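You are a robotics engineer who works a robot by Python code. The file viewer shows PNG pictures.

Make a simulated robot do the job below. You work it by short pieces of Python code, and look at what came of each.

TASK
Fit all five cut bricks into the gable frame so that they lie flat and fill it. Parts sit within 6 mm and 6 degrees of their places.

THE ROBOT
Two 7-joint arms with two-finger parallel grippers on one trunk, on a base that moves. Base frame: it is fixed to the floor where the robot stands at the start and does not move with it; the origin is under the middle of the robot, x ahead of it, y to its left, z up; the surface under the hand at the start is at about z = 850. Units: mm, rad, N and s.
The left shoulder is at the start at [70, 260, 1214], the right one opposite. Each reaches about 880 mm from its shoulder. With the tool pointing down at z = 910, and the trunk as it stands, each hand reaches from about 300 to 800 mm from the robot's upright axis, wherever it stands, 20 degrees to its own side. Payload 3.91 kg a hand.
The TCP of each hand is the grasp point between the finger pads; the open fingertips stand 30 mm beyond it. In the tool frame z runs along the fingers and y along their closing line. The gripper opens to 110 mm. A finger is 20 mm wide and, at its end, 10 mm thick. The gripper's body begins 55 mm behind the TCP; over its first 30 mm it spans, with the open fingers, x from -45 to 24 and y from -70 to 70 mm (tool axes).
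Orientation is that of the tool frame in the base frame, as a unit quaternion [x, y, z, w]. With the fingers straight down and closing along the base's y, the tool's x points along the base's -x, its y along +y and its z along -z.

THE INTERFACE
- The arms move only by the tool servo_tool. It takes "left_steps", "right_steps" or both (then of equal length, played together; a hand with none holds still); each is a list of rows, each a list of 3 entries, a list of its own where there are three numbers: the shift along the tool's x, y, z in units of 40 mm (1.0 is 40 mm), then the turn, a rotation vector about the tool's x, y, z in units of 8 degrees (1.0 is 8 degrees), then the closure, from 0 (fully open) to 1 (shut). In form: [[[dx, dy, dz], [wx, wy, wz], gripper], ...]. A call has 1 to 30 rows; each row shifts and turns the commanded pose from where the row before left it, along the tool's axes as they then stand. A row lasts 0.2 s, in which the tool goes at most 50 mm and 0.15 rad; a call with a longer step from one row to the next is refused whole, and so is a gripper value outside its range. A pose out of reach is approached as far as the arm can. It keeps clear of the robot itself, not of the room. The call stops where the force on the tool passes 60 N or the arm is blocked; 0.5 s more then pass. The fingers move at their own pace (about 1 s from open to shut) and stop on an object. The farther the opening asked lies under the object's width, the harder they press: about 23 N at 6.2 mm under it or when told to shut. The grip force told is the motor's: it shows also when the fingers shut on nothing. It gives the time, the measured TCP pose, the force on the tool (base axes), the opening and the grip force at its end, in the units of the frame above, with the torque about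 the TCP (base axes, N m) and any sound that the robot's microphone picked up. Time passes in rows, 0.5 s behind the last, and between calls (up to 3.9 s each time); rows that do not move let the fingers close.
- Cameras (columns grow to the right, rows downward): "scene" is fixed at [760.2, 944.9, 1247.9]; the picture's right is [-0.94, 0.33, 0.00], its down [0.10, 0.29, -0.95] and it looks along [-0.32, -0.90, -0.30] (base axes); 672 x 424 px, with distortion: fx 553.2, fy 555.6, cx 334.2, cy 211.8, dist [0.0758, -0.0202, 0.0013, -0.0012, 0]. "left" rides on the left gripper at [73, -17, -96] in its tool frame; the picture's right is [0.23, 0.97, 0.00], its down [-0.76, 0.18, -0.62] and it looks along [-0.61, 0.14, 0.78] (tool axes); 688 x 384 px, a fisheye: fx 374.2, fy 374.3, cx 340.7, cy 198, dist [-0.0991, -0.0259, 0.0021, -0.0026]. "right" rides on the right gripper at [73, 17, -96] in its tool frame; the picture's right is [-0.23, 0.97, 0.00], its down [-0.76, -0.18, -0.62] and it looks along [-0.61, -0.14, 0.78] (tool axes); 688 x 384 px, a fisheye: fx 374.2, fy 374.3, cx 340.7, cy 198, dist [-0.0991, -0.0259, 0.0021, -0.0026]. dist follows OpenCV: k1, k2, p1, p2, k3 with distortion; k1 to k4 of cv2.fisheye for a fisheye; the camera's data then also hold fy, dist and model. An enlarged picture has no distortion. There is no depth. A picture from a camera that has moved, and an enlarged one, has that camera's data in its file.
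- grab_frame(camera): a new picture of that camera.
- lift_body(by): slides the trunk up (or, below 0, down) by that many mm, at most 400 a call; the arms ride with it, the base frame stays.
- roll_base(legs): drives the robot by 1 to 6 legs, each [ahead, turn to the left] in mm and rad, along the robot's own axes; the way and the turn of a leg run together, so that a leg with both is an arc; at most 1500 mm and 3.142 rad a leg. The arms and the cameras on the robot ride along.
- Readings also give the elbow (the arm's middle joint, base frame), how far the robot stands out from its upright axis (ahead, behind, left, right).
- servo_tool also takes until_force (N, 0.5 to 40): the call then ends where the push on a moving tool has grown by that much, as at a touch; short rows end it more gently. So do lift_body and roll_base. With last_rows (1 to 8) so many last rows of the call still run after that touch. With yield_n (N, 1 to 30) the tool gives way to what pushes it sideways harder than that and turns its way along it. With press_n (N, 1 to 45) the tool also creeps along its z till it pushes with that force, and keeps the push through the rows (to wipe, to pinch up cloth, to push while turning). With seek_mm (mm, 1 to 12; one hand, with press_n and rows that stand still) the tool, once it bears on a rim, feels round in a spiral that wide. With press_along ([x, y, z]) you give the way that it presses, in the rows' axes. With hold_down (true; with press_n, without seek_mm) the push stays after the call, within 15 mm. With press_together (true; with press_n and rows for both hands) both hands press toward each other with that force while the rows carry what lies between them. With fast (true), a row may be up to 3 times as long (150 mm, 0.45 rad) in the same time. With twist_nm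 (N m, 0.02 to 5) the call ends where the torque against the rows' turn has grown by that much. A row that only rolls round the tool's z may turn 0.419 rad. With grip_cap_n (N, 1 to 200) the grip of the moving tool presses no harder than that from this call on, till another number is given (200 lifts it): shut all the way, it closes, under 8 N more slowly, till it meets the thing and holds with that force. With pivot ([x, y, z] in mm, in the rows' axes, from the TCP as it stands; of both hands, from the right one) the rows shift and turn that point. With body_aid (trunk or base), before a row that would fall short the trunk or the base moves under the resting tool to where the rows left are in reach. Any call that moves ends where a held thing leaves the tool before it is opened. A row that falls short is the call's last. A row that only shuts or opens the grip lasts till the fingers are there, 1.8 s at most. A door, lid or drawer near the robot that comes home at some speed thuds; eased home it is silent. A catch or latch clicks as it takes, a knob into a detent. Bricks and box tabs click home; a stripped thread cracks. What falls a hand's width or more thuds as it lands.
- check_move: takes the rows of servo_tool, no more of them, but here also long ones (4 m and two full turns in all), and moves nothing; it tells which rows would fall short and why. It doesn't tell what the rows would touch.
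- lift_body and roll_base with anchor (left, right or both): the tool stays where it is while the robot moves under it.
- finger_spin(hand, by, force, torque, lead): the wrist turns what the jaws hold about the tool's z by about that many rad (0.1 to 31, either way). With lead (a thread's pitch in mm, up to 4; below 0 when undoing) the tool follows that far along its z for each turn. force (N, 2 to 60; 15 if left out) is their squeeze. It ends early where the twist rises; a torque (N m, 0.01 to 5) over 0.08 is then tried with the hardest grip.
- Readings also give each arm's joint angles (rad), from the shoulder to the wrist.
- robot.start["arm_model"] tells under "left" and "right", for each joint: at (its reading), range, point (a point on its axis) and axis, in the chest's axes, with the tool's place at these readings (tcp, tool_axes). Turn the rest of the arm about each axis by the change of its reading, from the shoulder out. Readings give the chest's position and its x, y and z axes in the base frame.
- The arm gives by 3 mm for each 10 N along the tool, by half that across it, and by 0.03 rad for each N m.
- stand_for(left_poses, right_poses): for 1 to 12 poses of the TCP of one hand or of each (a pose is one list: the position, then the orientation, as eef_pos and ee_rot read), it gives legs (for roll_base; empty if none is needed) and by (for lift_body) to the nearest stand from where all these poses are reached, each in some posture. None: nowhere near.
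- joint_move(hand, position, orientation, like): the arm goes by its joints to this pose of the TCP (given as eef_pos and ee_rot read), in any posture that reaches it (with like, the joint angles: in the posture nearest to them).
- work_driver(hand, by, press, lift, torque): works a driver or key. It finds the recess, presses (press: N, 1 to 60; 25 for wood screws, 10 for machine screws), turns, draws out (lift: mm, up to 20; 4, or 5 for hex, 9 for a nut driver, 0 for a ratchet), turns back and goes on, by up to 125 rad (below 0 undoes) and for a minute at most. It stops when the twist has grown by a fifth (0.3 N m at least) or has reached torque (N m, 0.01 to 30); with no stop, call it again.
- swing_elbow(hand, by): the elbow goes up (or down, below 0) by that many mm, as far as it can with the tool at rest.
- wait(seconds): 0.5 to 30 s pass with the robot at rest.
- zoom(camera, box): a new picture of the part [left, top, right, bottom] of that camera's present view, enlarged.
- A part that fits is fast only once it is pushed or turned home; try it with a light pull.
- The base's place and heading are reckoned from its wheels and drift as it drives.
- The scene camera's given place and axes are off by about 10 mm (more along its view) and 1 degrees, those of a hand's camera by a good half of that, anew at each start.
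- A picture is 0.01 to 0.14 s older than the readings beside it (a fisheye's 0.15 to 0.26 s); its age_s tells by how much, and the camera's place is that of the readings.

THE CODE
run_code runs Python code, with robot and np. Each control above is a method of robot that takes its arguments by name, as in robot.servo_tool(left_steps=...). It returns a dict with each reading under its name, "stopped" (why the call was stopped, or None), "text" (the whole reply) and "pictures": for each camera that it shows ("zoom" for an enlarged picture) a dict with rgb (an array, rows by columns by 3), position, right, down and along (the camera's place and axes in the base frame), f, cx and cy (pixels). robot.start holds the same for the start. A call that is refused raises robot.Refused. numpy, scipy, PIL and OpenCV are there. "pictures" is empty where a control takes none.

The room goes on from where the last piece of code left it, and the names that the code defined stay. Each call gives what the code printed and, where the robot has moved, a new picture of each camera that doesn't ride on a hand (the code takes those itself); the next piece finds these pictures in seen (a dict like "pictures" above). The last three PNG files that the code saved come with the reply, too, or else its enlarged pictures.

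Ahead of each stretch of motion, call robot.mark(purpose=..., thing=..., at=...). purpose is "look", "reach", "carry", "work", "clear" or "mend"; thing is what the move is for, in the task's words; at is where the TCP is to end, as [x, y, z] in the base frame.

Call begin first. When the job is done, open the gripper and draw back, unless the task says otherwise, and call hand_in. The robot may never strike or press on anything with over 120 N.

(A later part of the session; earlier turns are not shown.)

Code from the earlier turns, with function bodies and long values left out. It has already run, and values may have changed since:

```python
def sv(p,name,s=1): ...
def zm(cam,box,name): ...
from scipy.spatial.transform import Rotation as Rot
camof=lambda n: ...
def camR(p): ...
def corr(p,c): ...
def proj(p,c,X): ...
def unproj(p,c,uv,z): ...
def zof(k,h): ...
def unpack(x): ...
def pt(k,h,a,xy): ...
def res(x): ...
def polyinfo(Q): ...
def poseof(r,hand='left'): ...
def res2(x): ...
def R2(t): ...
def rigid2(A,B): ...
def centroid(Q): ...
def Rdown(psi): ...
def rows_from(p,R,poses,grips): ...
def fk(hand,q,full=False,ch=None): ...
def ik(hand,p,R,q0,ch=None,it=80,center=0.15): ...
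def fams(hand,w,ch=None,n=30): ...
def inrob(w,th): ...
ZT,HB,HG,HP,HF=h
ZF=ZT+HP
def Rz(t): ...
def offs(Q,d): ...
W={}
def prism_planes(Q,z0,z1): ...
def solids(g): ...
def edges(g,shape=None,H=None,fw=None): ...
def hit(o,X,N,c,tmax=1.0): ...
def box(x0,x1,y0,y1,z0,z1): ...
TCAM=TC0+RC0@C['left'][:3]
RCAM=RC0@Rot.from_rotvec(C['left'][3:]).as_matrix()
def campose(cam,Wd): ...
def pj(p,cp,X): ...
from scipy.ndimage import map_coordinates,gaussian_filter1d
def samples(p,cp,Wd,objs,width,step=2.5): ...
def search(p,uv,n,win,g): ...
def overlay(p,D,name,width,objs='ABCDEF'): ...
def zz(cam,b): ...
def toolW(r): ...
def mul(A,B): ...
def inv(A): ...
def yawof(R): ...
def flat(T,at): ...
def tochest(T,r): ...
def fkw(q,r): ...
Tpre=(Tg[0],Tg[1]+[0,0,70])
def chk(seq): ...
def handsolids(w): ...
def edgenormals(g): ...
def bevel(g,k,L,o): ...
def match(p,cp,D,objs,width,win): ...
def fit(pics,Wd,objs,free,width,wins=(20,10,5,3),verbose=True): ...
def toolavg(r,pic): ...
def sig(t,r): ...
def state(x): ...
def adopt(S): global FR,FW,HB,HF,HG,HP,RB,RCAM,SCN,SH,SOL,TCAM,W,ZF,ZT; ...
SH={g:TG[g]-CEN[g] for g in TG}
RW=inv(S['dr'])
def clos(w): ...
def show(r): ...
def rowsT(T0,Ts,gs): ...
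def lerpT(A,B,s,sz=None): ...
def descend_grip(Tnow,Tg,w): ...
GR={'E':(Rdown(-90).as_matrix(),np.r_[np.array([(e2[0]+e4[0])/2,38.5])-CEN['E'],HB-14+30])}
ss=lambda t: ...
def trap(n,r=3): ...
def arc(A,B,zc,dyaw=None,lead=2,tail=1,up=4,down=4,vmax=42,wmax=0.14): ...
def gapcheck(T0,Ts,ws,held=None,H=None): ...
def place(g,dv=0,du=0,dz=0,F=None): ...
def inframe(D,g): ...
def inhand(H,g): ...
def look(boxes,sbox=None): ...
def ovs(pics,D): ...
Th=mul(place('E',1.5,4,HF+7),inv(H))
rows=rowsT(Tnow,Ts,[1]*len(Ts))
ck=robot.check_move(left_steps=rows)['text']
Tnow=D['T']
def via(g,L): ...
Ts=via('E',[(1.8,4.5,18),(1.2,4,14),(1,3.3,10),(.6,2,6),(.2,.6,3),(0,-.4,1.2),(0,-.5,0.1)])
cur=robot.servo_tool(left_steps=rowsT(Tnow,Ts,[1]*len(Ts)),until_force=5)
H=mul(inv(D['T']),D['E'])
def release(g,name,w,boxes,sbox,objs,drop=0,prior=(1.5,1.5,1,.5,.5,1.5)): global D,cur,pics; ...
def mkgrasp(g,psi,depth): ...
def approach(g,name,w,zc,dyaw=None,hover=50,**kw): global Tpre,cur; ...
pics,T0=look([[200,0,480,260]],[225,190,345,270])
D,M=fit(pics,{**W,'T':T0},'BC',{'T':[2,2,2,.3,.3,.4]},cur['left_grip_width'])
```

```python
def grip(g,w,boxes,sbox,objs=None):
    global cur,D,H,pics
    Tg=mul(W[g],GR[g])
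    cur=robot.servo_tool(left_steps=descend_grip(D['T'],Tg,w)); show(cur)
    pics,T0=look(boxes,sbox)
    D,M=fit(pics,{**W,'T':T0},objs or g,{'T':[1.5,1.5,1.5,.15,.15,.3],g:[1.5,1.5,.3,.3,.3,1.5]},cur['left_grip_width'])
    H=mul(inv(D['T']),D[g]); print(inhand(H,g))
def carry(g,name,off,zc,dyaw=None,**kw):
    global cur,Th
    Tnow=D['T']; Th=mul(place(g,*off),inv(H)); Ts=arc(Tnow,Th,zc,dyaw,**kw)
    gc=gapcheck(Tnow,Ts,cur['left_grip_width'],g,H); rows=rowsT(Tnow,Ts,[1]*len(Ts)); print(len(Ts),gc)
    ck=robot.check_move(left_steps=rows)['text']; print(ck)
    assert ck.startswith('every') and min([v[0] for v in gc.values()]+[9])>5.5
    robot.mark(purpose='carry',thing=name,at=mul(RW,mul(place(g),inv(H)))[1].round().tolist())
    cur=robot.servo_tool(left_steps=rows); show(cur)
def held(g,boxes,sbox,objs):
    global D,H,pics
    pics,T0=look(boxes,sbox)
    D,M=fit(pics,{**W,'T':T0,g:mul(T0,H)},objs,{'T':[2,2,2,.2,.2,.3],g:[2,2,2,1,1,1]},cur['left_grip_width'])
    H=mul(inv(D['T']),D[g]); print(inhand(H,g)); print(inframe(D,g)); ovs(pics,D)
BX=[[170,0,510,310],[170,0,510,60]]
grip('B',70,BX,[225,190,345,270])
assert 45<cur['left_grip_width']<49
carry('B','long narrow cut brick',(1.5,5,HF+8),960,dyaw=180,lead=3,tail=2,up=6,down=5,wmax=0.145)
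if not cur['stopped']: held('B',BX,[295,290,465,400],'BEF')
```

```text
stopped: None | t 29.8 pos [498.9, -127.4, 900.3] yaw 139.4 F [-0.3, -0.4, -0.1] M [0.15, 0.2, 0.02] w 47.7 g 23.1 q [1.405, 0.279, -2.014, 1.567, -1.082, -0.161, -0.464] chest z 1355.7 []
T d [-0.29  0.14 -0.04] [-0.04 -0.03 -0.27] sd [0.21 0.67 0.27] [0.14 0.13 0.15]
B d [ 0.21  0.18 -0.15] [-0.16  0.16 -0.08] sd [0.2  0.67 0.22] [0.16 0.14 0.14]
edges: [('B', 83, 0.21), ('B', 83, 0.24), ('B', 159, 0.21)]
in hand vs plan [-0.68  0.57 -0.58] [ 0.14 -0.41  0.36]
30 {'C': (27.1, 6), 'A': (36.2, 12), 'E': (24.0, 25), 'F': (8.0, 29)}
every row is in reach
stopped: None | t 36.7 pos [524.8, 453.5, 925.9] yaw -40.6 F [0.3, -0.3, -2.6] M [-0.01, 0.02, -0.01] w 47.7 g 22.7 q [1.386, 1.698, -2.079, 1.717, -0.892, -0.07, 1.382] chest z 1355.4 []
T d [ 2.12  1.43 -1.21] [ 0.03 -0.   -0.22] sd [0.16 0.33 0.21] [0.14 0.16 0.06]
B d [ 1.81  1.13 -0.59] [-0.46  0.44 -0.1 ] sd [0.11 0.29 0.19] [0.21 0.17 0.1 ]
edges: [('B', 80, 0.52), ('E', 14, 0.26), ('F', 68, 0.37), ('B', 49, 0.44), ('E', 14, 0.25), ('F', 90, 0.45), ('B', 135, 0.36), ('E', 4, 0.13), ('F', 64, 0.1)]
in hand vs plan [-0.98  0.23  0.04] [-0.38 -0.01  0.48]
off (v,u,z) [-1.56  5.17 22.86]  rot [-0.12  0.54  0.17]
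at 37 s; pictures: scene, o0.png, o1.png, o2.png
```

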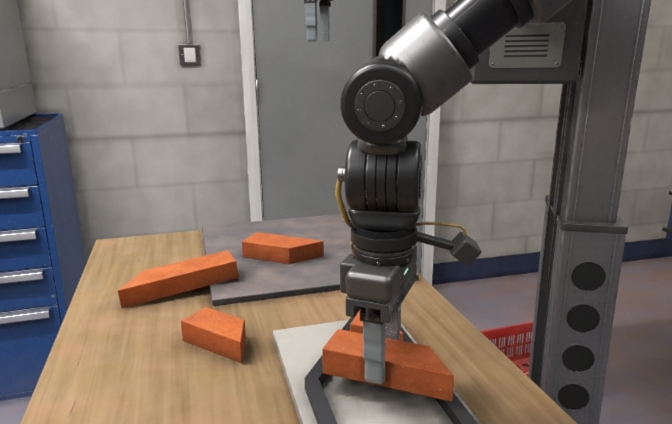

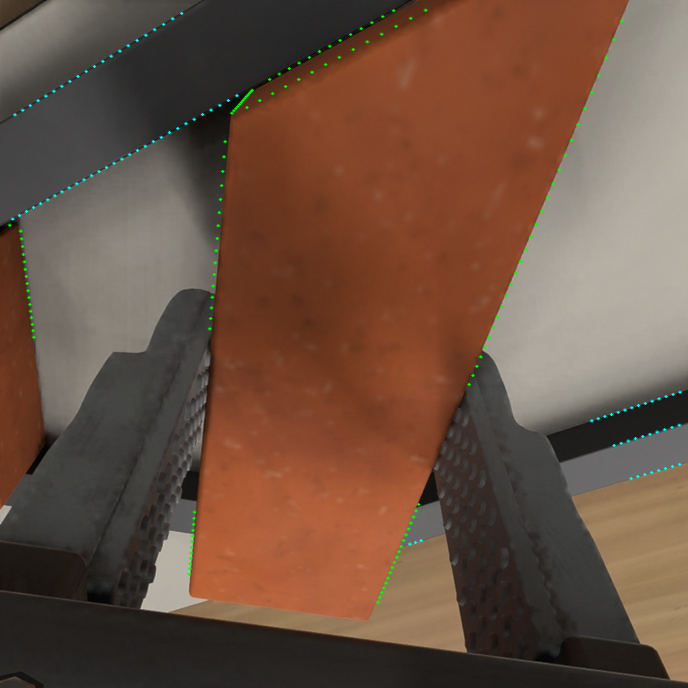

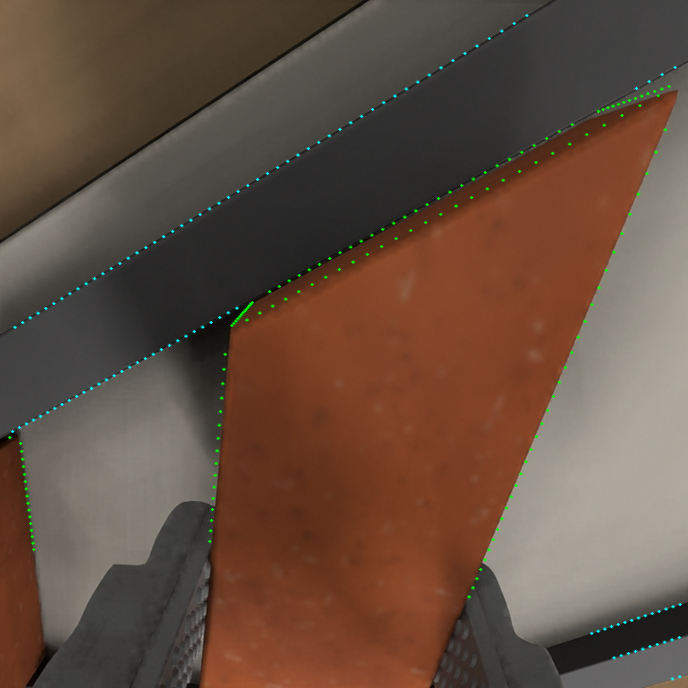

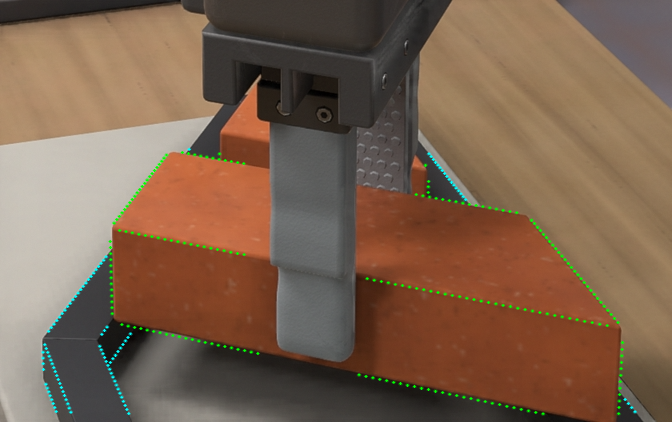

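```python
p=pics[0]
xs=[]
for uv in ((100,603),(560,654)):
    d=RCAM@np.array([(uv[0]-p['cx'])/p['f'],(uv[1]-p['cy'])/p['f'],1]); X=TCAM+d*(-54-TCAM[2])/d[2]; xs.append(X[0])
XB=max(xs)+0.7; print(xs)
def handsolids(w):
    w=w/2
    return [box(-11,11,w-.8,w+12,-60,31),box(-11,11,-w-12,-w+.8,-60,31),box(-11.5,11.5,w,w+20,-60,3),box(-11.5,11.5,-w-20,-w,-60,3),box(-13,13,w,w+24,-60,-40),box(-13,13,-w-24,-w,-60,-40),box(-46,XB,-75,75,-80,-54.7)]
held('B',BX,[295,290,465,400],'BEF')
Ts=via('B',[(1,5,19.5),(1.5,5,15),(1.4,4.6,10.5),(.9,3,6.5),(.3,1.3,3),(0,.5,1),(0,.4,-0.2)])
cur=robot.servo_tool(left_steps=rowsT(D['T'],Ts,[1]*len(Ts)),until_force=6); show(cur)
held('B',BX,[295,300,465,410],'BEF')
```

```text
[np.float64(21.457903716068238), np.float64(23.07950727954205)]
T d [ 2.11  1.43 -1.21] [ 0.03 -0.   -0.21] sd [0.16 0.33 0.21] [0.13 0.16 0.06]
B d [ 2.12  1.43 -1.2 ] [-0.02  0.05 -0.2 ] sd [0.11 0.29 0.19] [0.21 0.17 0.09]
edges: [('B', 92, 0.58), ('E', 19, 0.24), ('F', 74, 0.35), ('B', 50, 0.41), ('E', 19, 0.27), ('F', 93, 0.43), ('B', 137, 0.35), ('E', 5, 0.23), ('F', 65, 0.1)]
in hand vs plan [-0.98  0.2   0.05] [-0.42  0.04  0.49]
off (v,u,z) [-1.56  5.15 22.86]  rot [-0.17  0.59  0.19]
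stopped: None | t 38.4 pos [526.2, 448.0, 903.1] yaw -40.6 F [0.9, -0.2, -3.4] M [-0.02, -0.01, -0.02] w 47.7 g 22.7 q [1.344, 1.646, -2.138, 1.686, -0.78, -0.066, 1.401] chest z 1355.4 []
T d [ 0.88  0.47 -0.07] [ 0.11 -0.15 -0.19] sd [0.11 0.34 0.2 ] [0.12 0.14 0.07]
B d [-0.41  1.49 -0.61] [-0.54  0.38 -0.28] sd [0.15 0.33 0.21] [0.29 0.21 0.09]
edges: [('B', 83, 0.22), ('E', 6, 0.1), ('F', 67, 0.24), ('B', 67, 0.21), ('E', 6, 0.16), ('F', 61, 0.23), ('B', 82, 0.54), ('E', 14, 0.3), ('F', 149, 0.12)]
in hand vs plan [-2.44  1.03 -0.49] [-1.11  0.52  0.4 ]
off (v,u,z) [-1.54  0.2   0.65]  rot [-0.94  0.44  0.12]
at 38 s; pictures: scene, o0.png, o1.png, o2.png
```

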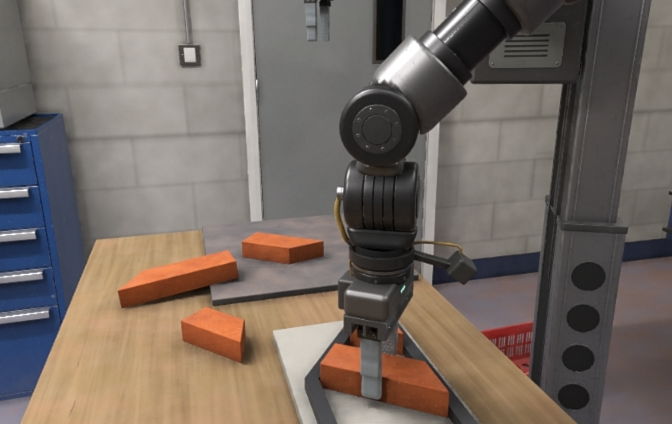

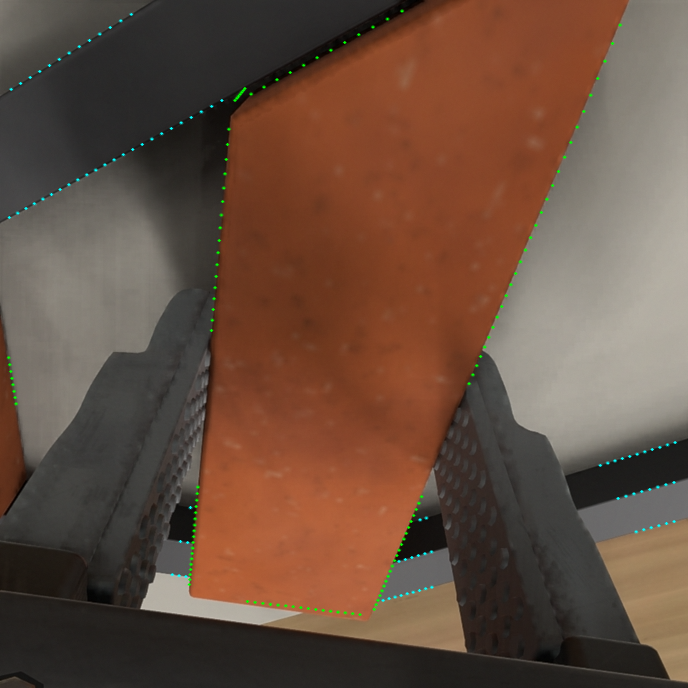

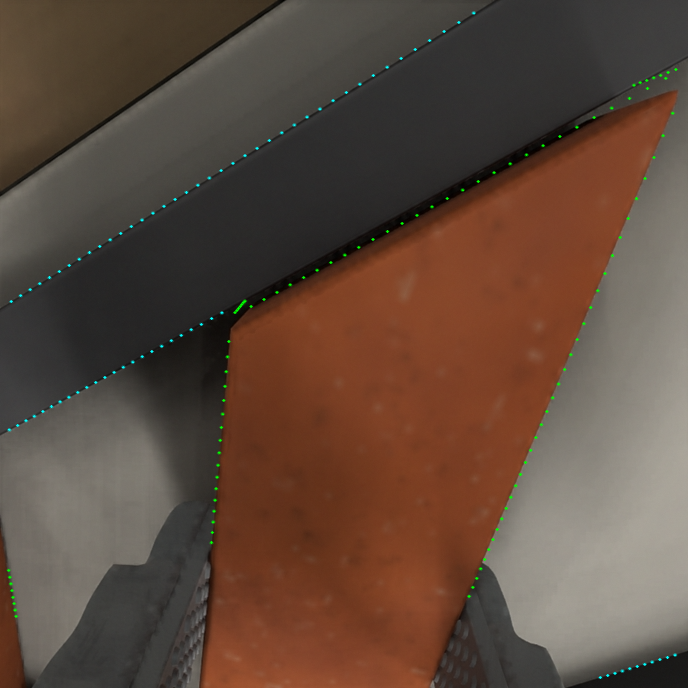

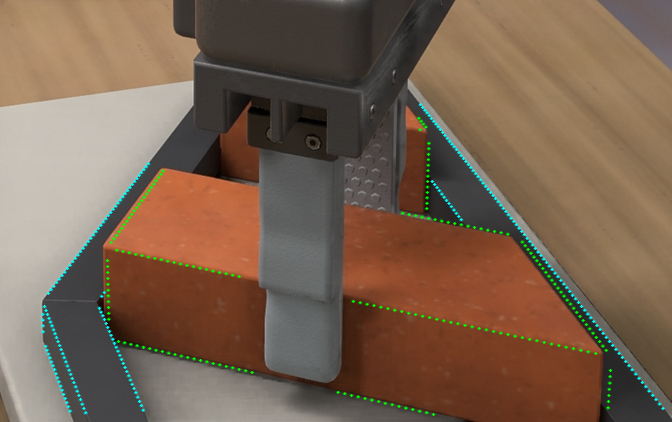

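```python
Hb=mul(inv(GR['B']),(Rot.from_rotvec(np.radians([-.42,.04,.49])).as_matrix(),np.array([-.98,.2,.05])))
def search(p,uv,n,win,g):
    im=p.setdefault('_f',p['rgb'].astype(np.float32))
    ts=np.arange(-win-2,win+2.01,0.5); d=np.c_[n[:,1],-n[:,0]]
    Q=uv[:,None,None,:]+ts[None,:,None,None]*n[:,None,None,:]+np.array([-2,0,2])[None,None,:,None]*d[:,None,None,:]
    pr=np.stack([map_coordinates(im[...,c],[Q[...,1],Q[...,0]],order=1,mode='nearest').mean(2) for c in range(3)],-1)
    tot=pr.sum(-1)+25
    if g=='F': ft_=(np.log(tot)*0.35)[...,None]
    else: ft_=(np.sqrt(np.clip(pr[...,0]-1.15*pr[...,1],0,None)+8)*0.08)[...,None]
    gr=np.linalg.norm(gaussian_filter1d(ft_,1.6,axis=1,order=1),axis=-1)*2
    gr[:,:3]=0; gr[:,-3:]=0
    i=(gr*(1-0.4*(ts/(win+2))**2)).argmax(1); ar=np.arange(len(i)); i=np.clip(i,1,len(ts)-2)
    y0,y1,y2=gr[ar,i-1],gr[ar,i],gr[ar,i+1]
    sub=np.clip(0.5*(y0-y2)/np.minimum(y0-2*y1+y2,-1e-9),-1,1)
    return uv+(ts[i]+0.5*sub)[:,None]*n,(y1>0.022)&(i>3)&(i<len(ts)-4)
def held(g,boxes,sbox,objs,wins=(8,5,3)):
    global D,H,pics
    pics,T0=look(boxes,sbox); w=cur['left_grip_width']
    D,M=fit(pics,{**W,'T':T0,g:mul(T0,H)},objs.replace(g,''),{'T':[2,2,2,.2,.2,.3]},w,verbose=False); T1=D['T']; print('tool vs reading',T1[1]-T0[1])
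    D,M=fit(pics,{**W,'T':T1,g:mul(T1,H)},objs,{'T':[1,1,1,.15,.15,.2],g:[1.5,1.5,1.5,1,1,1]},w,wins=wins)
    H=mul(inv(D['T']),D[g]); print(inhand(H,g)); print(inframe(D,g)); ovs(pics,D)
H=Hb
held('B',BX,[295,300,465,410],'BEF')
```

```text
tool vs reading [0.91 0.56 0.03]
T d [0.11 0.18 0.17] [-0.    0.11  0.01] sd [0.07 0.27 0.15] [0.11 0.1  0.05]
B d [ 0.18  0.23 -0.37] [-0.09  0.16 -0.05] sd [0.11 0.23 0.16] [0.27 0.2  0.07]
edges: [('B', 82, 0.24), ('E', 6, 0.16), ('F', 66, 0.27), ('B', 61, 0.26), ('E', 6, 0.11), ('F', 88, 0.24), ('B', 109, 0.38), ('E', 14, 0.16), ('F', 149, 0.13)]
in hand vs plan [-0.84  0.26 -0.48] [-0.51  0.09  0.42]
off (v,u,z) [ 0.07 -0.33  0.93]  rot [-0.38  0.18  0.16]
at 38 s; pictures: o0.png, o1.png, o2.png
```

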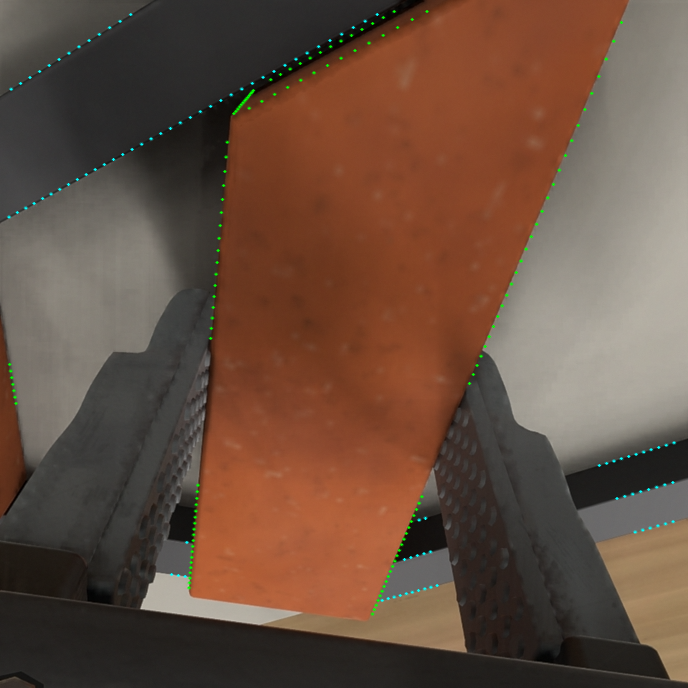

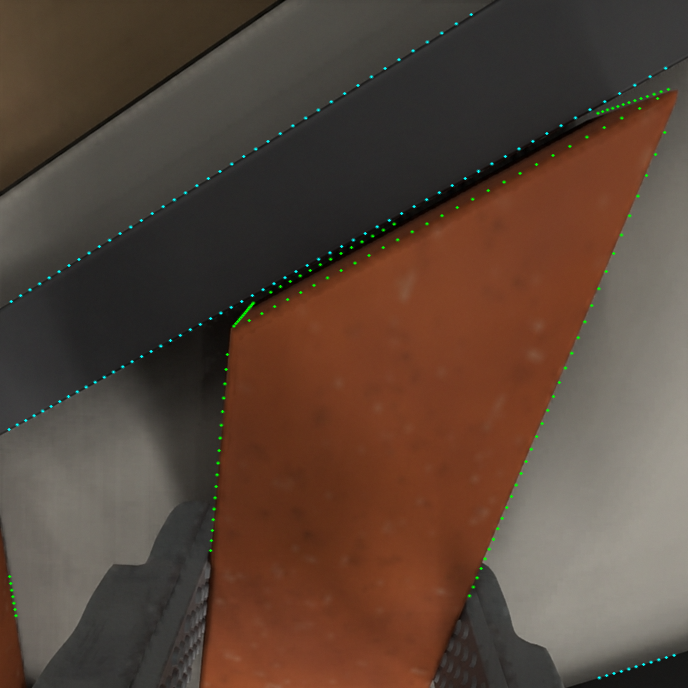

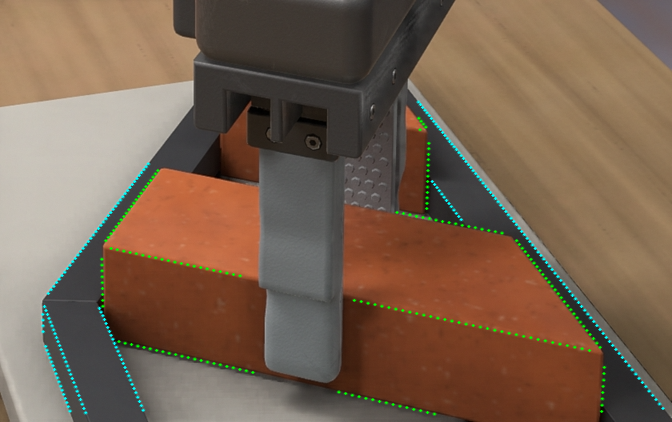

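```python
release('B','long narrow cut brick',64,BX,[295,300,465,410],'BEF')
print(mkgrasp('A',-90,15))
approach('A','longest cut brick',80,968,hover=50,tail=0,down=3)
pics,T0=look([[170,0,510,310],[170,0,510,60]],[105,225,255,320]); print('aim err',T0[1]-Tpre[1])
D,M=fit(pics,{**W,'T':T0},'AC',{'T':[2,2,2,.2,.2,.4]},cur['left_grip_width']); ovs(pics,D)
print(robot.check_move(left_steps=descend_grip(D['T'],mul(W['A'],GR['A']),80))['text'])
```

```text
stopped: None | t 39.3 pos [525.9, 447.8, 902.9] yaw -40.6 F [-0.1, -0.5, 0.3] M [0.01, -0.01, -0.01] w 63.7 g 0.0 q [1.342, 1.646, -2.138, 1.686, -0.778, -0.066, 1.401] chest z 1355.4 []
T d [-0.52 -0.57 -0.44] [0.15 0.17 0.05] sd [0.08 0.34 0.15] [0.1  0.11 0.05]
B d [-0.02  0.19 -0.12] [-0.28  0.2  -0.03] sd [0.11 0.28 0.17] [0.2  0.18 0.07]
edges: [('B', 105, 0.33), ('F', 89, 0.31), ('B', 75, 0.35), ('F', 84, 0.21), ('B', 122, 0.44), ('E', 12, 0.15), ('F', 149, 0.12)]
off (v,u,z) [ 0.04 -0.14 -0.12]  rot [-0.3   0.18  0.12]
58.15000000000001
16 {'B': (7.1, 0), 'E': (32.0, 2), 'F': (19.9, 1), 'A': (34.8, 15)} every row is in reach
stopped: None | t 43.5 pos [718.6, 65.7, 954.3] yaw 4.9 F [-0.2, -0.7, 1.8] M [0.0, 0.01, 0.02] w 79.9 g 0.0 q [1.435, 0.646, -1.864, 1.0, -1.248, 0.171, 2.571] chest z 1354.0 []
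aim err [0.37 2.29 0.13]
T d [ 0.56 -1.26  0.24] [-0.03  0.11 -0.13] sd [0.18 0.24 0.14] [0.19 0.12 0.05]
edges: [('A', 144, 0.11), ('A', 135, 0.09), ('A', 236, 0.57), ('C', 50, 0.57)]
every row is in reach
at 44 s; pictures: scene, o0.png, o1.png, o2.png
```

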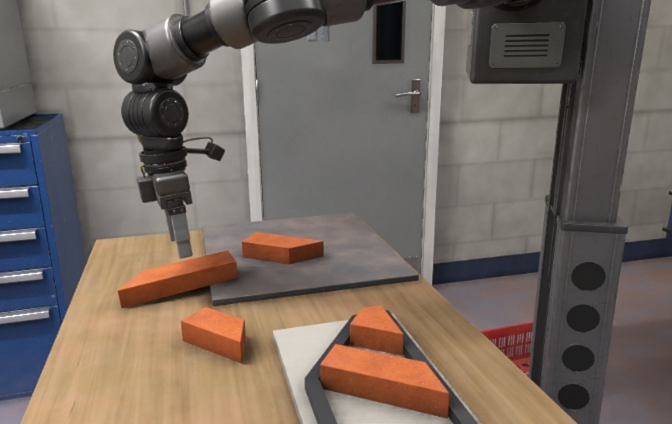

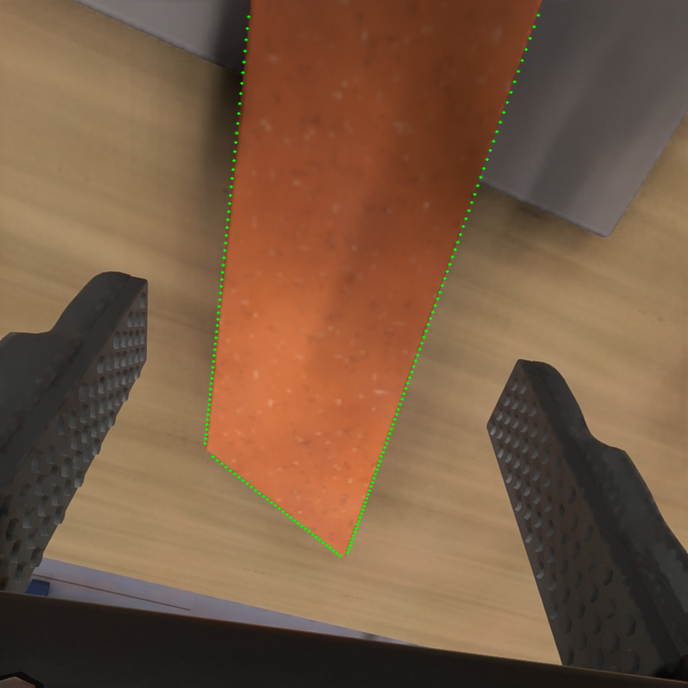

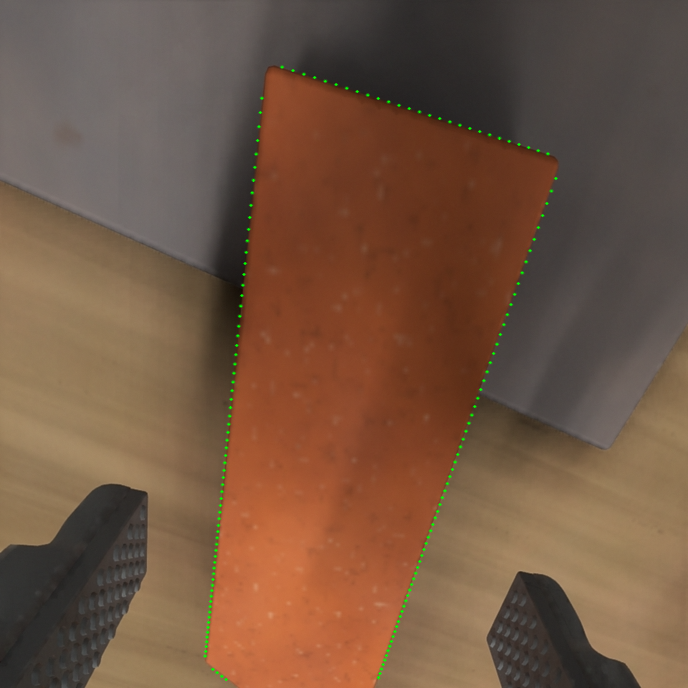

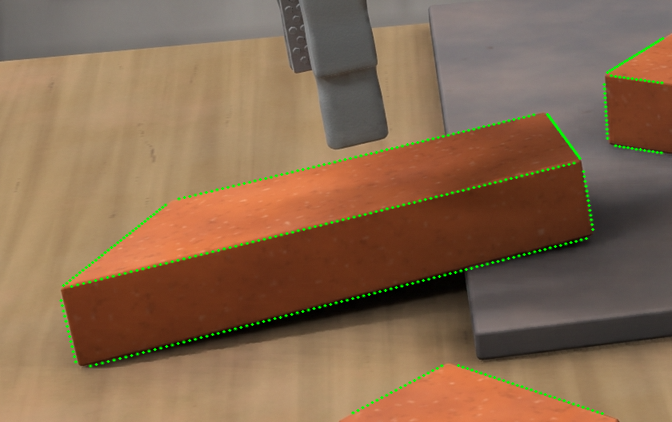

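```python
grip('A',80,BX,[105,225,255,320])
assert 55<cur['left_grip_width']<59
carry('A','longest cut brick',(-3,-1,HB+7),965,lead=3,tail=2,up=7,down=4,vmax=33)
if not cur['stopped']: held('A',BX,[295,310,465,424],'ABEF')
```

```text
stopped: None | t 45.9 pos [718.2, 64.0, 904.0] yaw 4.9 F [-0.9, 0.4, 0.3] M [0.0, -0.12, 0.04] w 57.9 g 22.9 q [1.339, 0.585, -1.873, 0.864, -1.171, 0.188, 2.515] chest z 1354.0 []
T d [ 0.68 -0.34  0.43] [ 0.01  0.05 -0.03] sd [0.15 0.53 0.24] [0.15 0.11 0.21]
A d [ 0.13 -0.32  0.16] [-0.11 -0.05  0.11] sd [0.13 0.54 0.21] [0.15 0.1  0.2 ]
edges: [('A', 89, 0.09), ('A', 69, 0.11), ('A', 219, 0.19)]
in hand vs plan [-0.08  0.47 -1.09] [-0.02  0.02 -0.01]
23 {'D': (31.5, 10), 'B': (7.0, 22), 'E': (26.2, 12), 'F': (24.8, 22)}
every row is in reach
stopped: None | t 51.1 pos [566.3, 533.0, 947.7] yaw -93.5 F [0.3, -0.1, -4.6] M [-0.03, -0.02, -0.02] w 57.9 g 23.4 q [1.508, 1.7, -2.105, 1.384, -0.981, 0.112, 0.185] chest z 1354.9 []
tool vs reading [ 2.09  0.68 -0.13]
T d [-0.44 -0.02 -0.09] [ 0.01 -0.17  0.02] sd [0.23 0.23 0.26] [0.13 0.1  0.11]
A d [-0.49  0.05 -0.29] [0.1  0.29 0.  ] sd [0.22 0.15 0.22] [0.2  0.63 0.11]
edges: [('A', 68, 0.09), ('B', 29, 0.32), ('E', 2, 0.81), ('F', 21, 0.05), ('A', 67, 0.08), ('B', 17, 0.4), ('F', 29, 0.05), ('A', 52, 0.56), ('B', 56, 0.34), ('E', 1, 0.12), ('F', 117, 0.22)]
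in hand vs plan [-0.28  0.53 -1.29] [ 0.04  0.48 -0.03]
off (v,u,z) [-2.58  0.   36.8 ]  rot [0.11 0.21 0.32]
at 51 s; pictures: scene, o0.png, o1.png, o2.png
```

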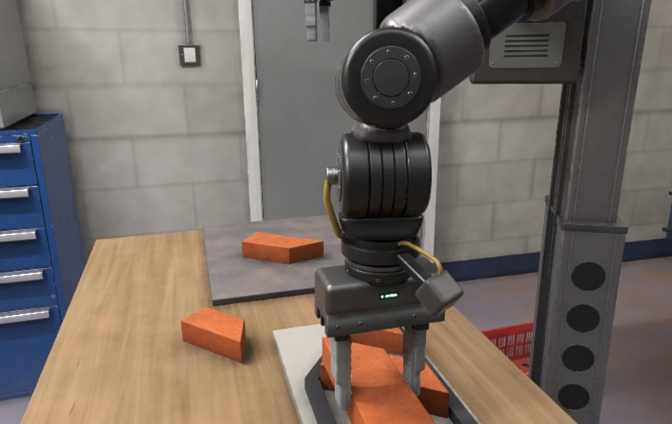

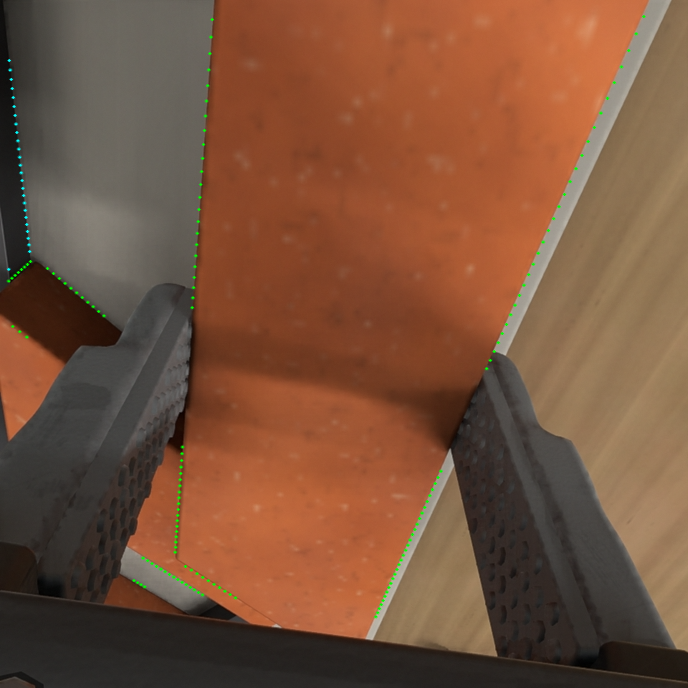

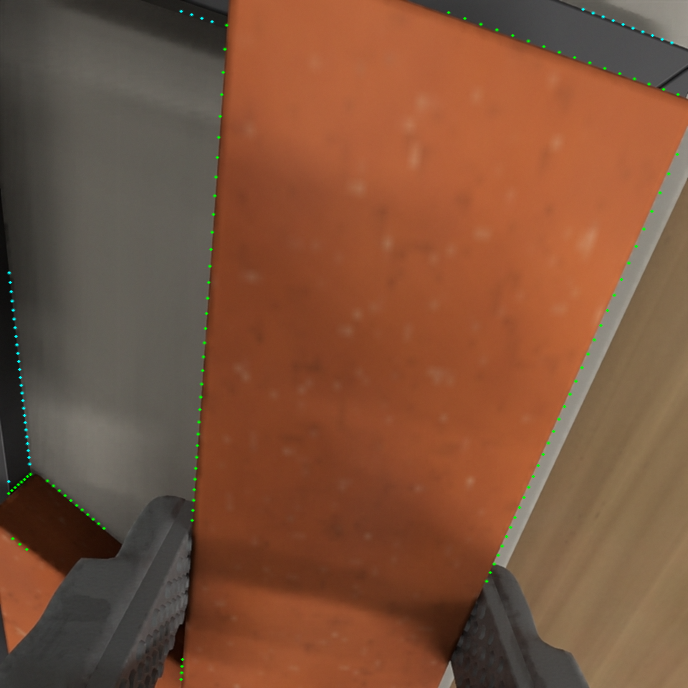

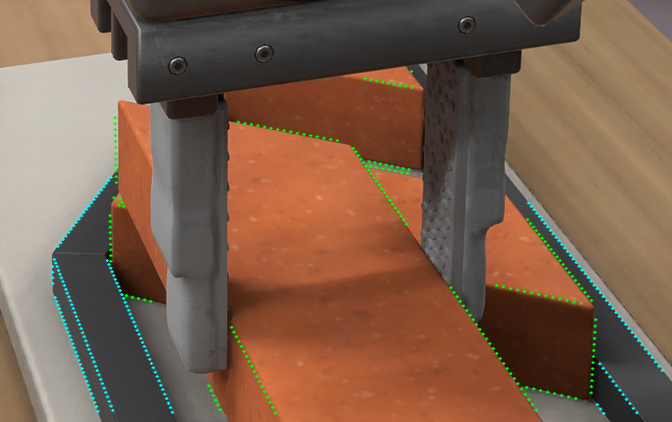

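```python
BX2=[[170,0,510,310],[110,0,300,120],[360,0,580,100]]
held('A',BX2,[295,310,465,424],'ABEF')
overlay(pics[1],D,'p1.png',58); overlay(pics[2],D,'p2.png',58)
```

```text
tool vs reading [ 1.91  0.62 -0.29]
T d [-0.36 -0.22 -0.13] [ 0.05 -0.13 -0.04] sd [0.23 0.34 0.27] [0.11 0.1  0.08]
A d [-0.35 -0.13 -0.1 ] [ 0.09  0.14 -0.03] sd [0.23 0.3  0.24] [0.18 0.6  0.09]
edges: [('A', 69, 0.08), ('B', 29, 0.38), ('E', 3, 0.78), ('F', 20, 0.09), ('A', 23, 0.06), ('B', 24, 1.35), ('F', 105, 0.13), ('A', 32, 0.06), ('F', 1, 0.85), ('A', 51, 0.55), ('B', 56, 0.36), ('E', 2, 1.83), ('F', 118, 0.22)]
in hand vs plan [-0.37  0.58 -1.26] [ 0.07  0.75 -0.02]
off (v,u,z) [-2.77 -0.2  36.63]  rot [0.16 0.48 0.24]
at 51 s; pictures: o3.png, p1.png, p2.png
```

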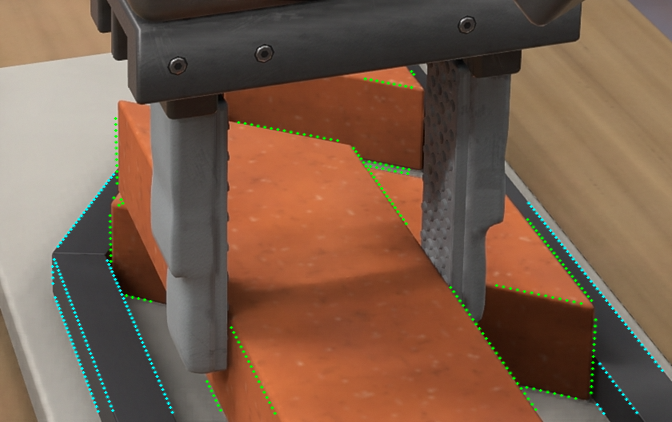

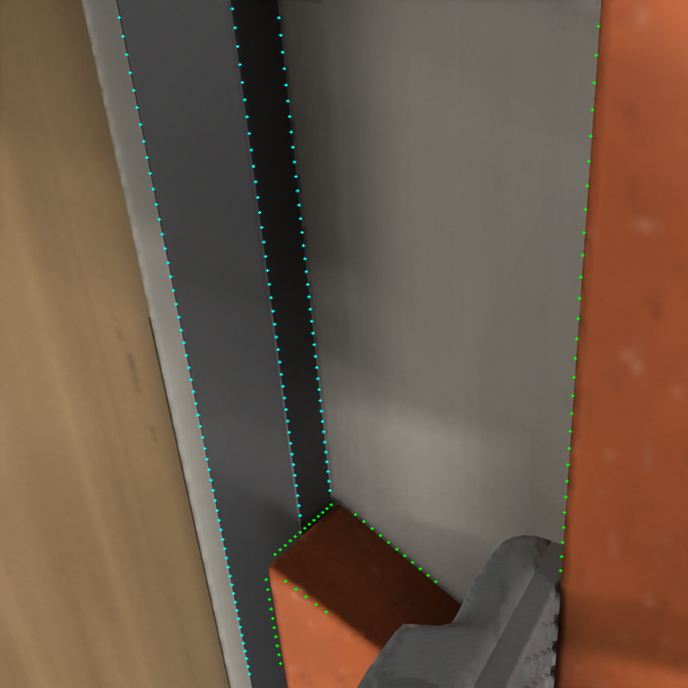

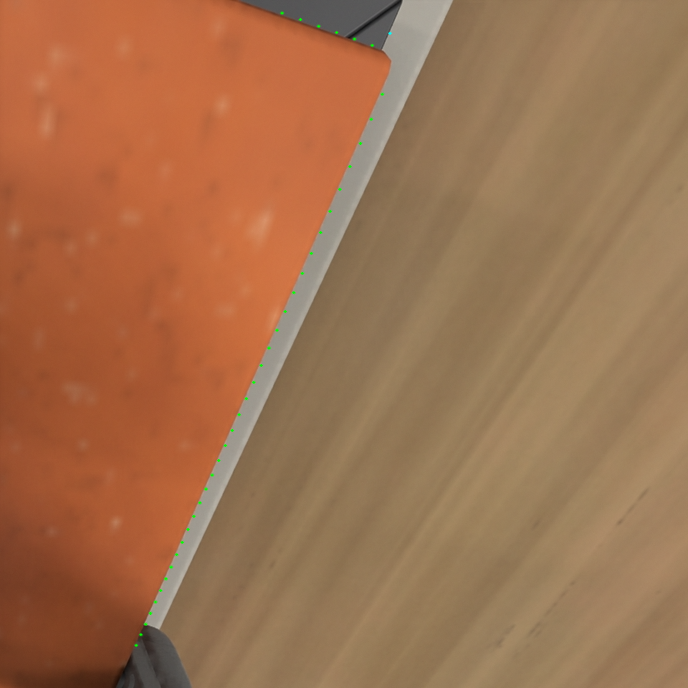

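```python
def held(g,boxes,sbox,objs,wins=(8,5,3),rp=0.3):
    global D,H,pics
    pics,T0=look(boxes,sbox); w=cur['left_grip_width']
    D,M=fit(pics,{**W,'T':T0,g:mul(T0,H)},objs.replace(g,''),{'T':[2,2,2,.2,.2,.3]},w,verbose=False); T1=D['T']; print('tool vs reading',T1[1]-T0[1])
    D,M=fit(pics,{**W,'T':T1,g:mul(T1,H)},objs,{'T':[1,1,1,.15,.15,.2],g:[1,1,1,rp,rp,rp]},w,wins=wins)
    H=mul(inv(D['T']),D[g]); print(inhand(H,g)); print(inframe(D,g)); ovs([pics[0],pics[1],pics[-1]],D)
H=mul(inv(GR['A']),(np.eye(3),np.array([-.08,.47,-1.09])))
BX3=BX+[[110,0,300,60]]
held('A',BX3,[295,310,465,424],'ABEF')
Ts=via('A',[(-.5,.8,35.5),(.4,1,32),(.3,.7,27.5),(-.1,0,23),(-.4,-.4,18.5),(-.4,-.4,15),(-.4,-.4,12),(-.3,-.2,8.5),(0,.1,4.5),(.3,.4,1.5),(.4,.4,-.2)])
cur=robot.servo_tool(left_steps=rowsT(D['T'],Ts,[1]*len(Ts)),until_force=6); show(cur)
held('A',BX3,[295,310,465,424],'ABEF')
```

```text
tool vs reading [ 2.07  0.78 -0.26]
T d [-0.4  -0.05  0.07] [ 0.01 -0.2   0.  ] sd [0.17 0.19 0.2 ] [0.11 0.07 0.07]
A d [-0.35  0.02 -0.16] [ 0.07  0.11 -0.02] sd [0.16 0.13 0.18] [0.15 0.28 0.08]
edges: [('A', 69, 0.08), ('B', 29, 0.27), ('E', 2, 1.09), ('F', 20, 0.01), ('A', 68, 0.07), ('B', 17, 0.33), ('F', 29, 0.03), ('A', 24, 0.12), ('B', 16, 0.21), ('F', 106, 0.17), ('A', 50, 0.67), ('B', 56, 0.38), ('E', 1, 0.14), ('F', 118, 0.22)]
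in hand vs plan [-0.2   0.53 -1.32] [ 0.04  0.31 -0.03]
off (v,u,z) [-2.49  0.03 36.79]  rot [0.07 0.03 0.32]
stopped: None | t 54.0 pos [570.1, 533.9, 910.4] yaw -93.6 F [0.2, -1.1, -4.6] M [-0.12, 0.05, 0.09] w 57.9 g 22.6 q [1.424, 1.611, -2.229, 1.321, -0.78, 0.185, 0.251] chest z 1354.9 []
tool vs reading [ 0.88 -0.56 -0.1 ]
T d [ 0.02  0.01 -0.02] [0.03 0.01 0.  ] sd [0.13 0.33 0.09] [0.08 0.1  0.05]
A d [ 0.07 -0.03  0.15] [-0.06 -0.01  0.07] sd [0.13 0.32 0.12] [0.13 0.27 0.07]
edges: [('A', 90, 0.14), ('B', 12, 0.54), ('F', 45, 0.06), ('A', 70, 0.12), ('B', 1, 1.29), ('F', 24, 0.06), ('A', 24, 0.15), ('B', 2, 1.64), ('F', 74, 0.27), ('A', 19, 0.11), ('B', 57, 0.58), ('F', 75, 0.22)]
in hand vs plan [-0.13  0.47 -1.15] [-0.04  0.28  0.04]
off (v,u,z) [ 0.5  -0.64 -0.08]  rot [-0.02  0.2  -0.16]
at 54 s; pictures: scene, o0.png, o1.png, o2.png
```

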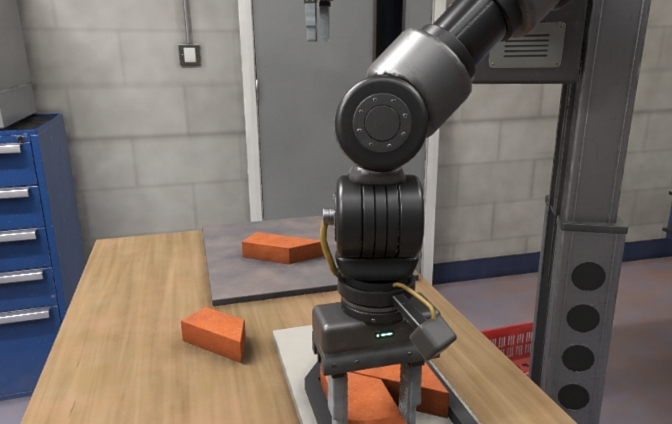

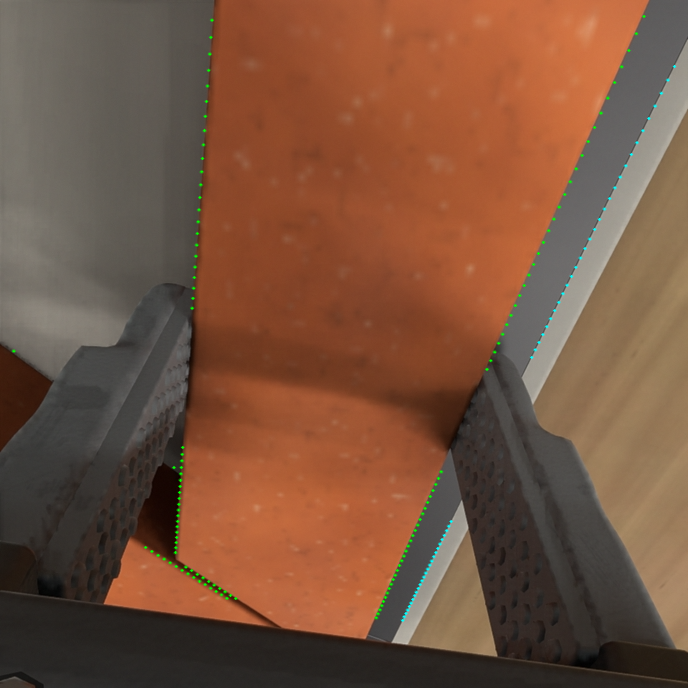

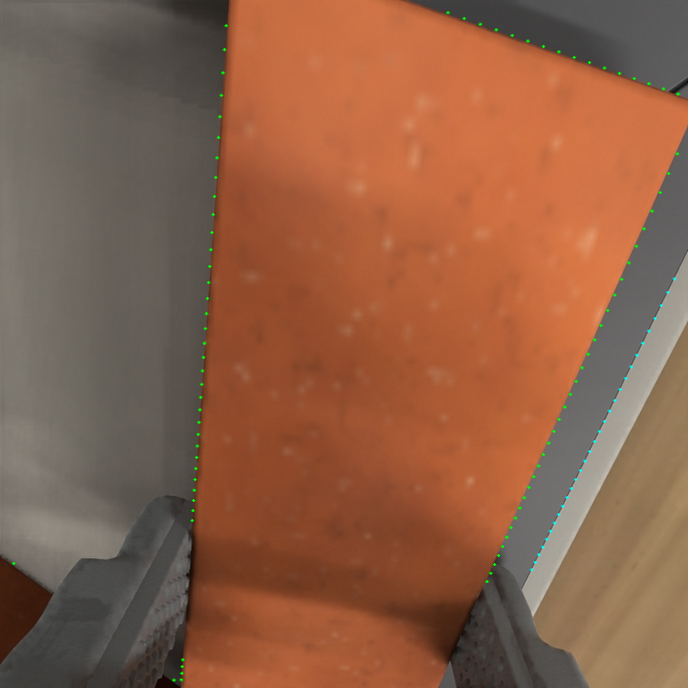

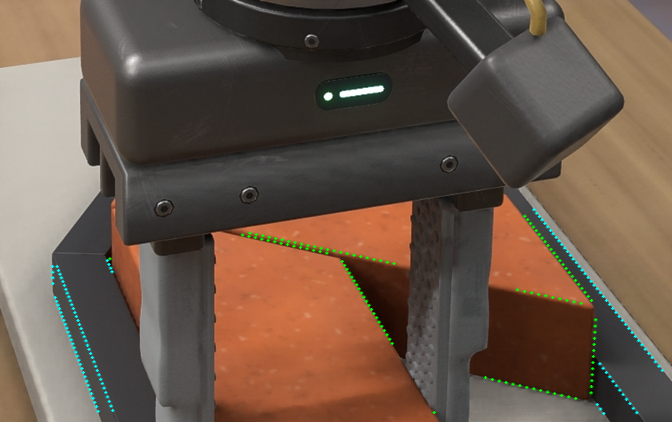

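```python
release('A','longest cut brick',70,BX3,[295,310,465,424],'ABEF',prior=(1,1,.5,.2,.2,1))
overlay(pics[0],D,'o2.png',70)
print(mkgrasp('D',-36.87,10))
approach('D','short narrow cut brick',70,962,hover=42,tail=1,down=4)
pics,T0=look([[170,0,510,310]],[160,290,272,365]); print('aim err',T0[1]-Tpre[1])
D,M=fit(pics,{**W,'T':T0},'D',{'T':[2,2,2,.2,.2,.4]},cur['left_grip_width']); ovs(pics,D)
```

```text
stopped: None | t 54.5 pos [568.3, 532.9, 910.5] yaw -93.6 F [0.2, -0.2, -0.7] M [-0.01, -0.01, -0.03] w 69.6 g 0.1 q [1.421, 1.607, -2.231, 1.319, -0.777, 0.188, 0.253] chest z 1353.5 []
T d [-0.35  0.38 -0.08] [-0.02  0.11  0.04] sd [0.12 0.28 0.09] [0.08 0.09 0.05]
A d [-0.11  0.73 -0.39] [-0.01  0.    0.03] sd [0.1  0.26 0.1 ] [0.11 0.19 0.07]
edges: [('A', 112, 0.16), ('B', 19, 0.93), ('F', 49, 0.08), ('A', 92, 0.13), ('B', 3, 0.95), ('F', 23, 0.06), ('A', 26, 0.14), ('B', 2, 0.99), ('F', 75, 0.31), ('A', 39, 0.23), ('B', 62, 1.0), ('F', 70, 0.21)]
off (v,u,z) [ 0.34  0.08 -0.39]  rot [-0.01  0.   -0.13]
48.150131301574504
13 {'A': (5.6, 1), 'B': (29.1, 2), 'F': (6.4, 0), 'D': (32.0, 12)} every row is in reach
stopped: None | t 57.5 pos [683.1, 255.7, 943.7] yaw -52.0 F [-0.9, 0.2, -0.2] M [0.0, 0.03, 0.06] w 69.6 g 0.0 q [1.4, 1.145, -1.868, 1.405, -1.105, -0.002, 1.466] chest z 1353.4 []
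aim err [-2.03 -0.56  0.61]
T d [1.07 0.55 1.59] [ 0.01 -0.01 -0.26] sd [0.25 0.28 0.25] [0.19 0.17 0.12]
edges: [('D', 140, 0.25), ('D', 133, 0.4)]
at 57 s; pictures: scene, o2.png, o0.png, o1.png
```

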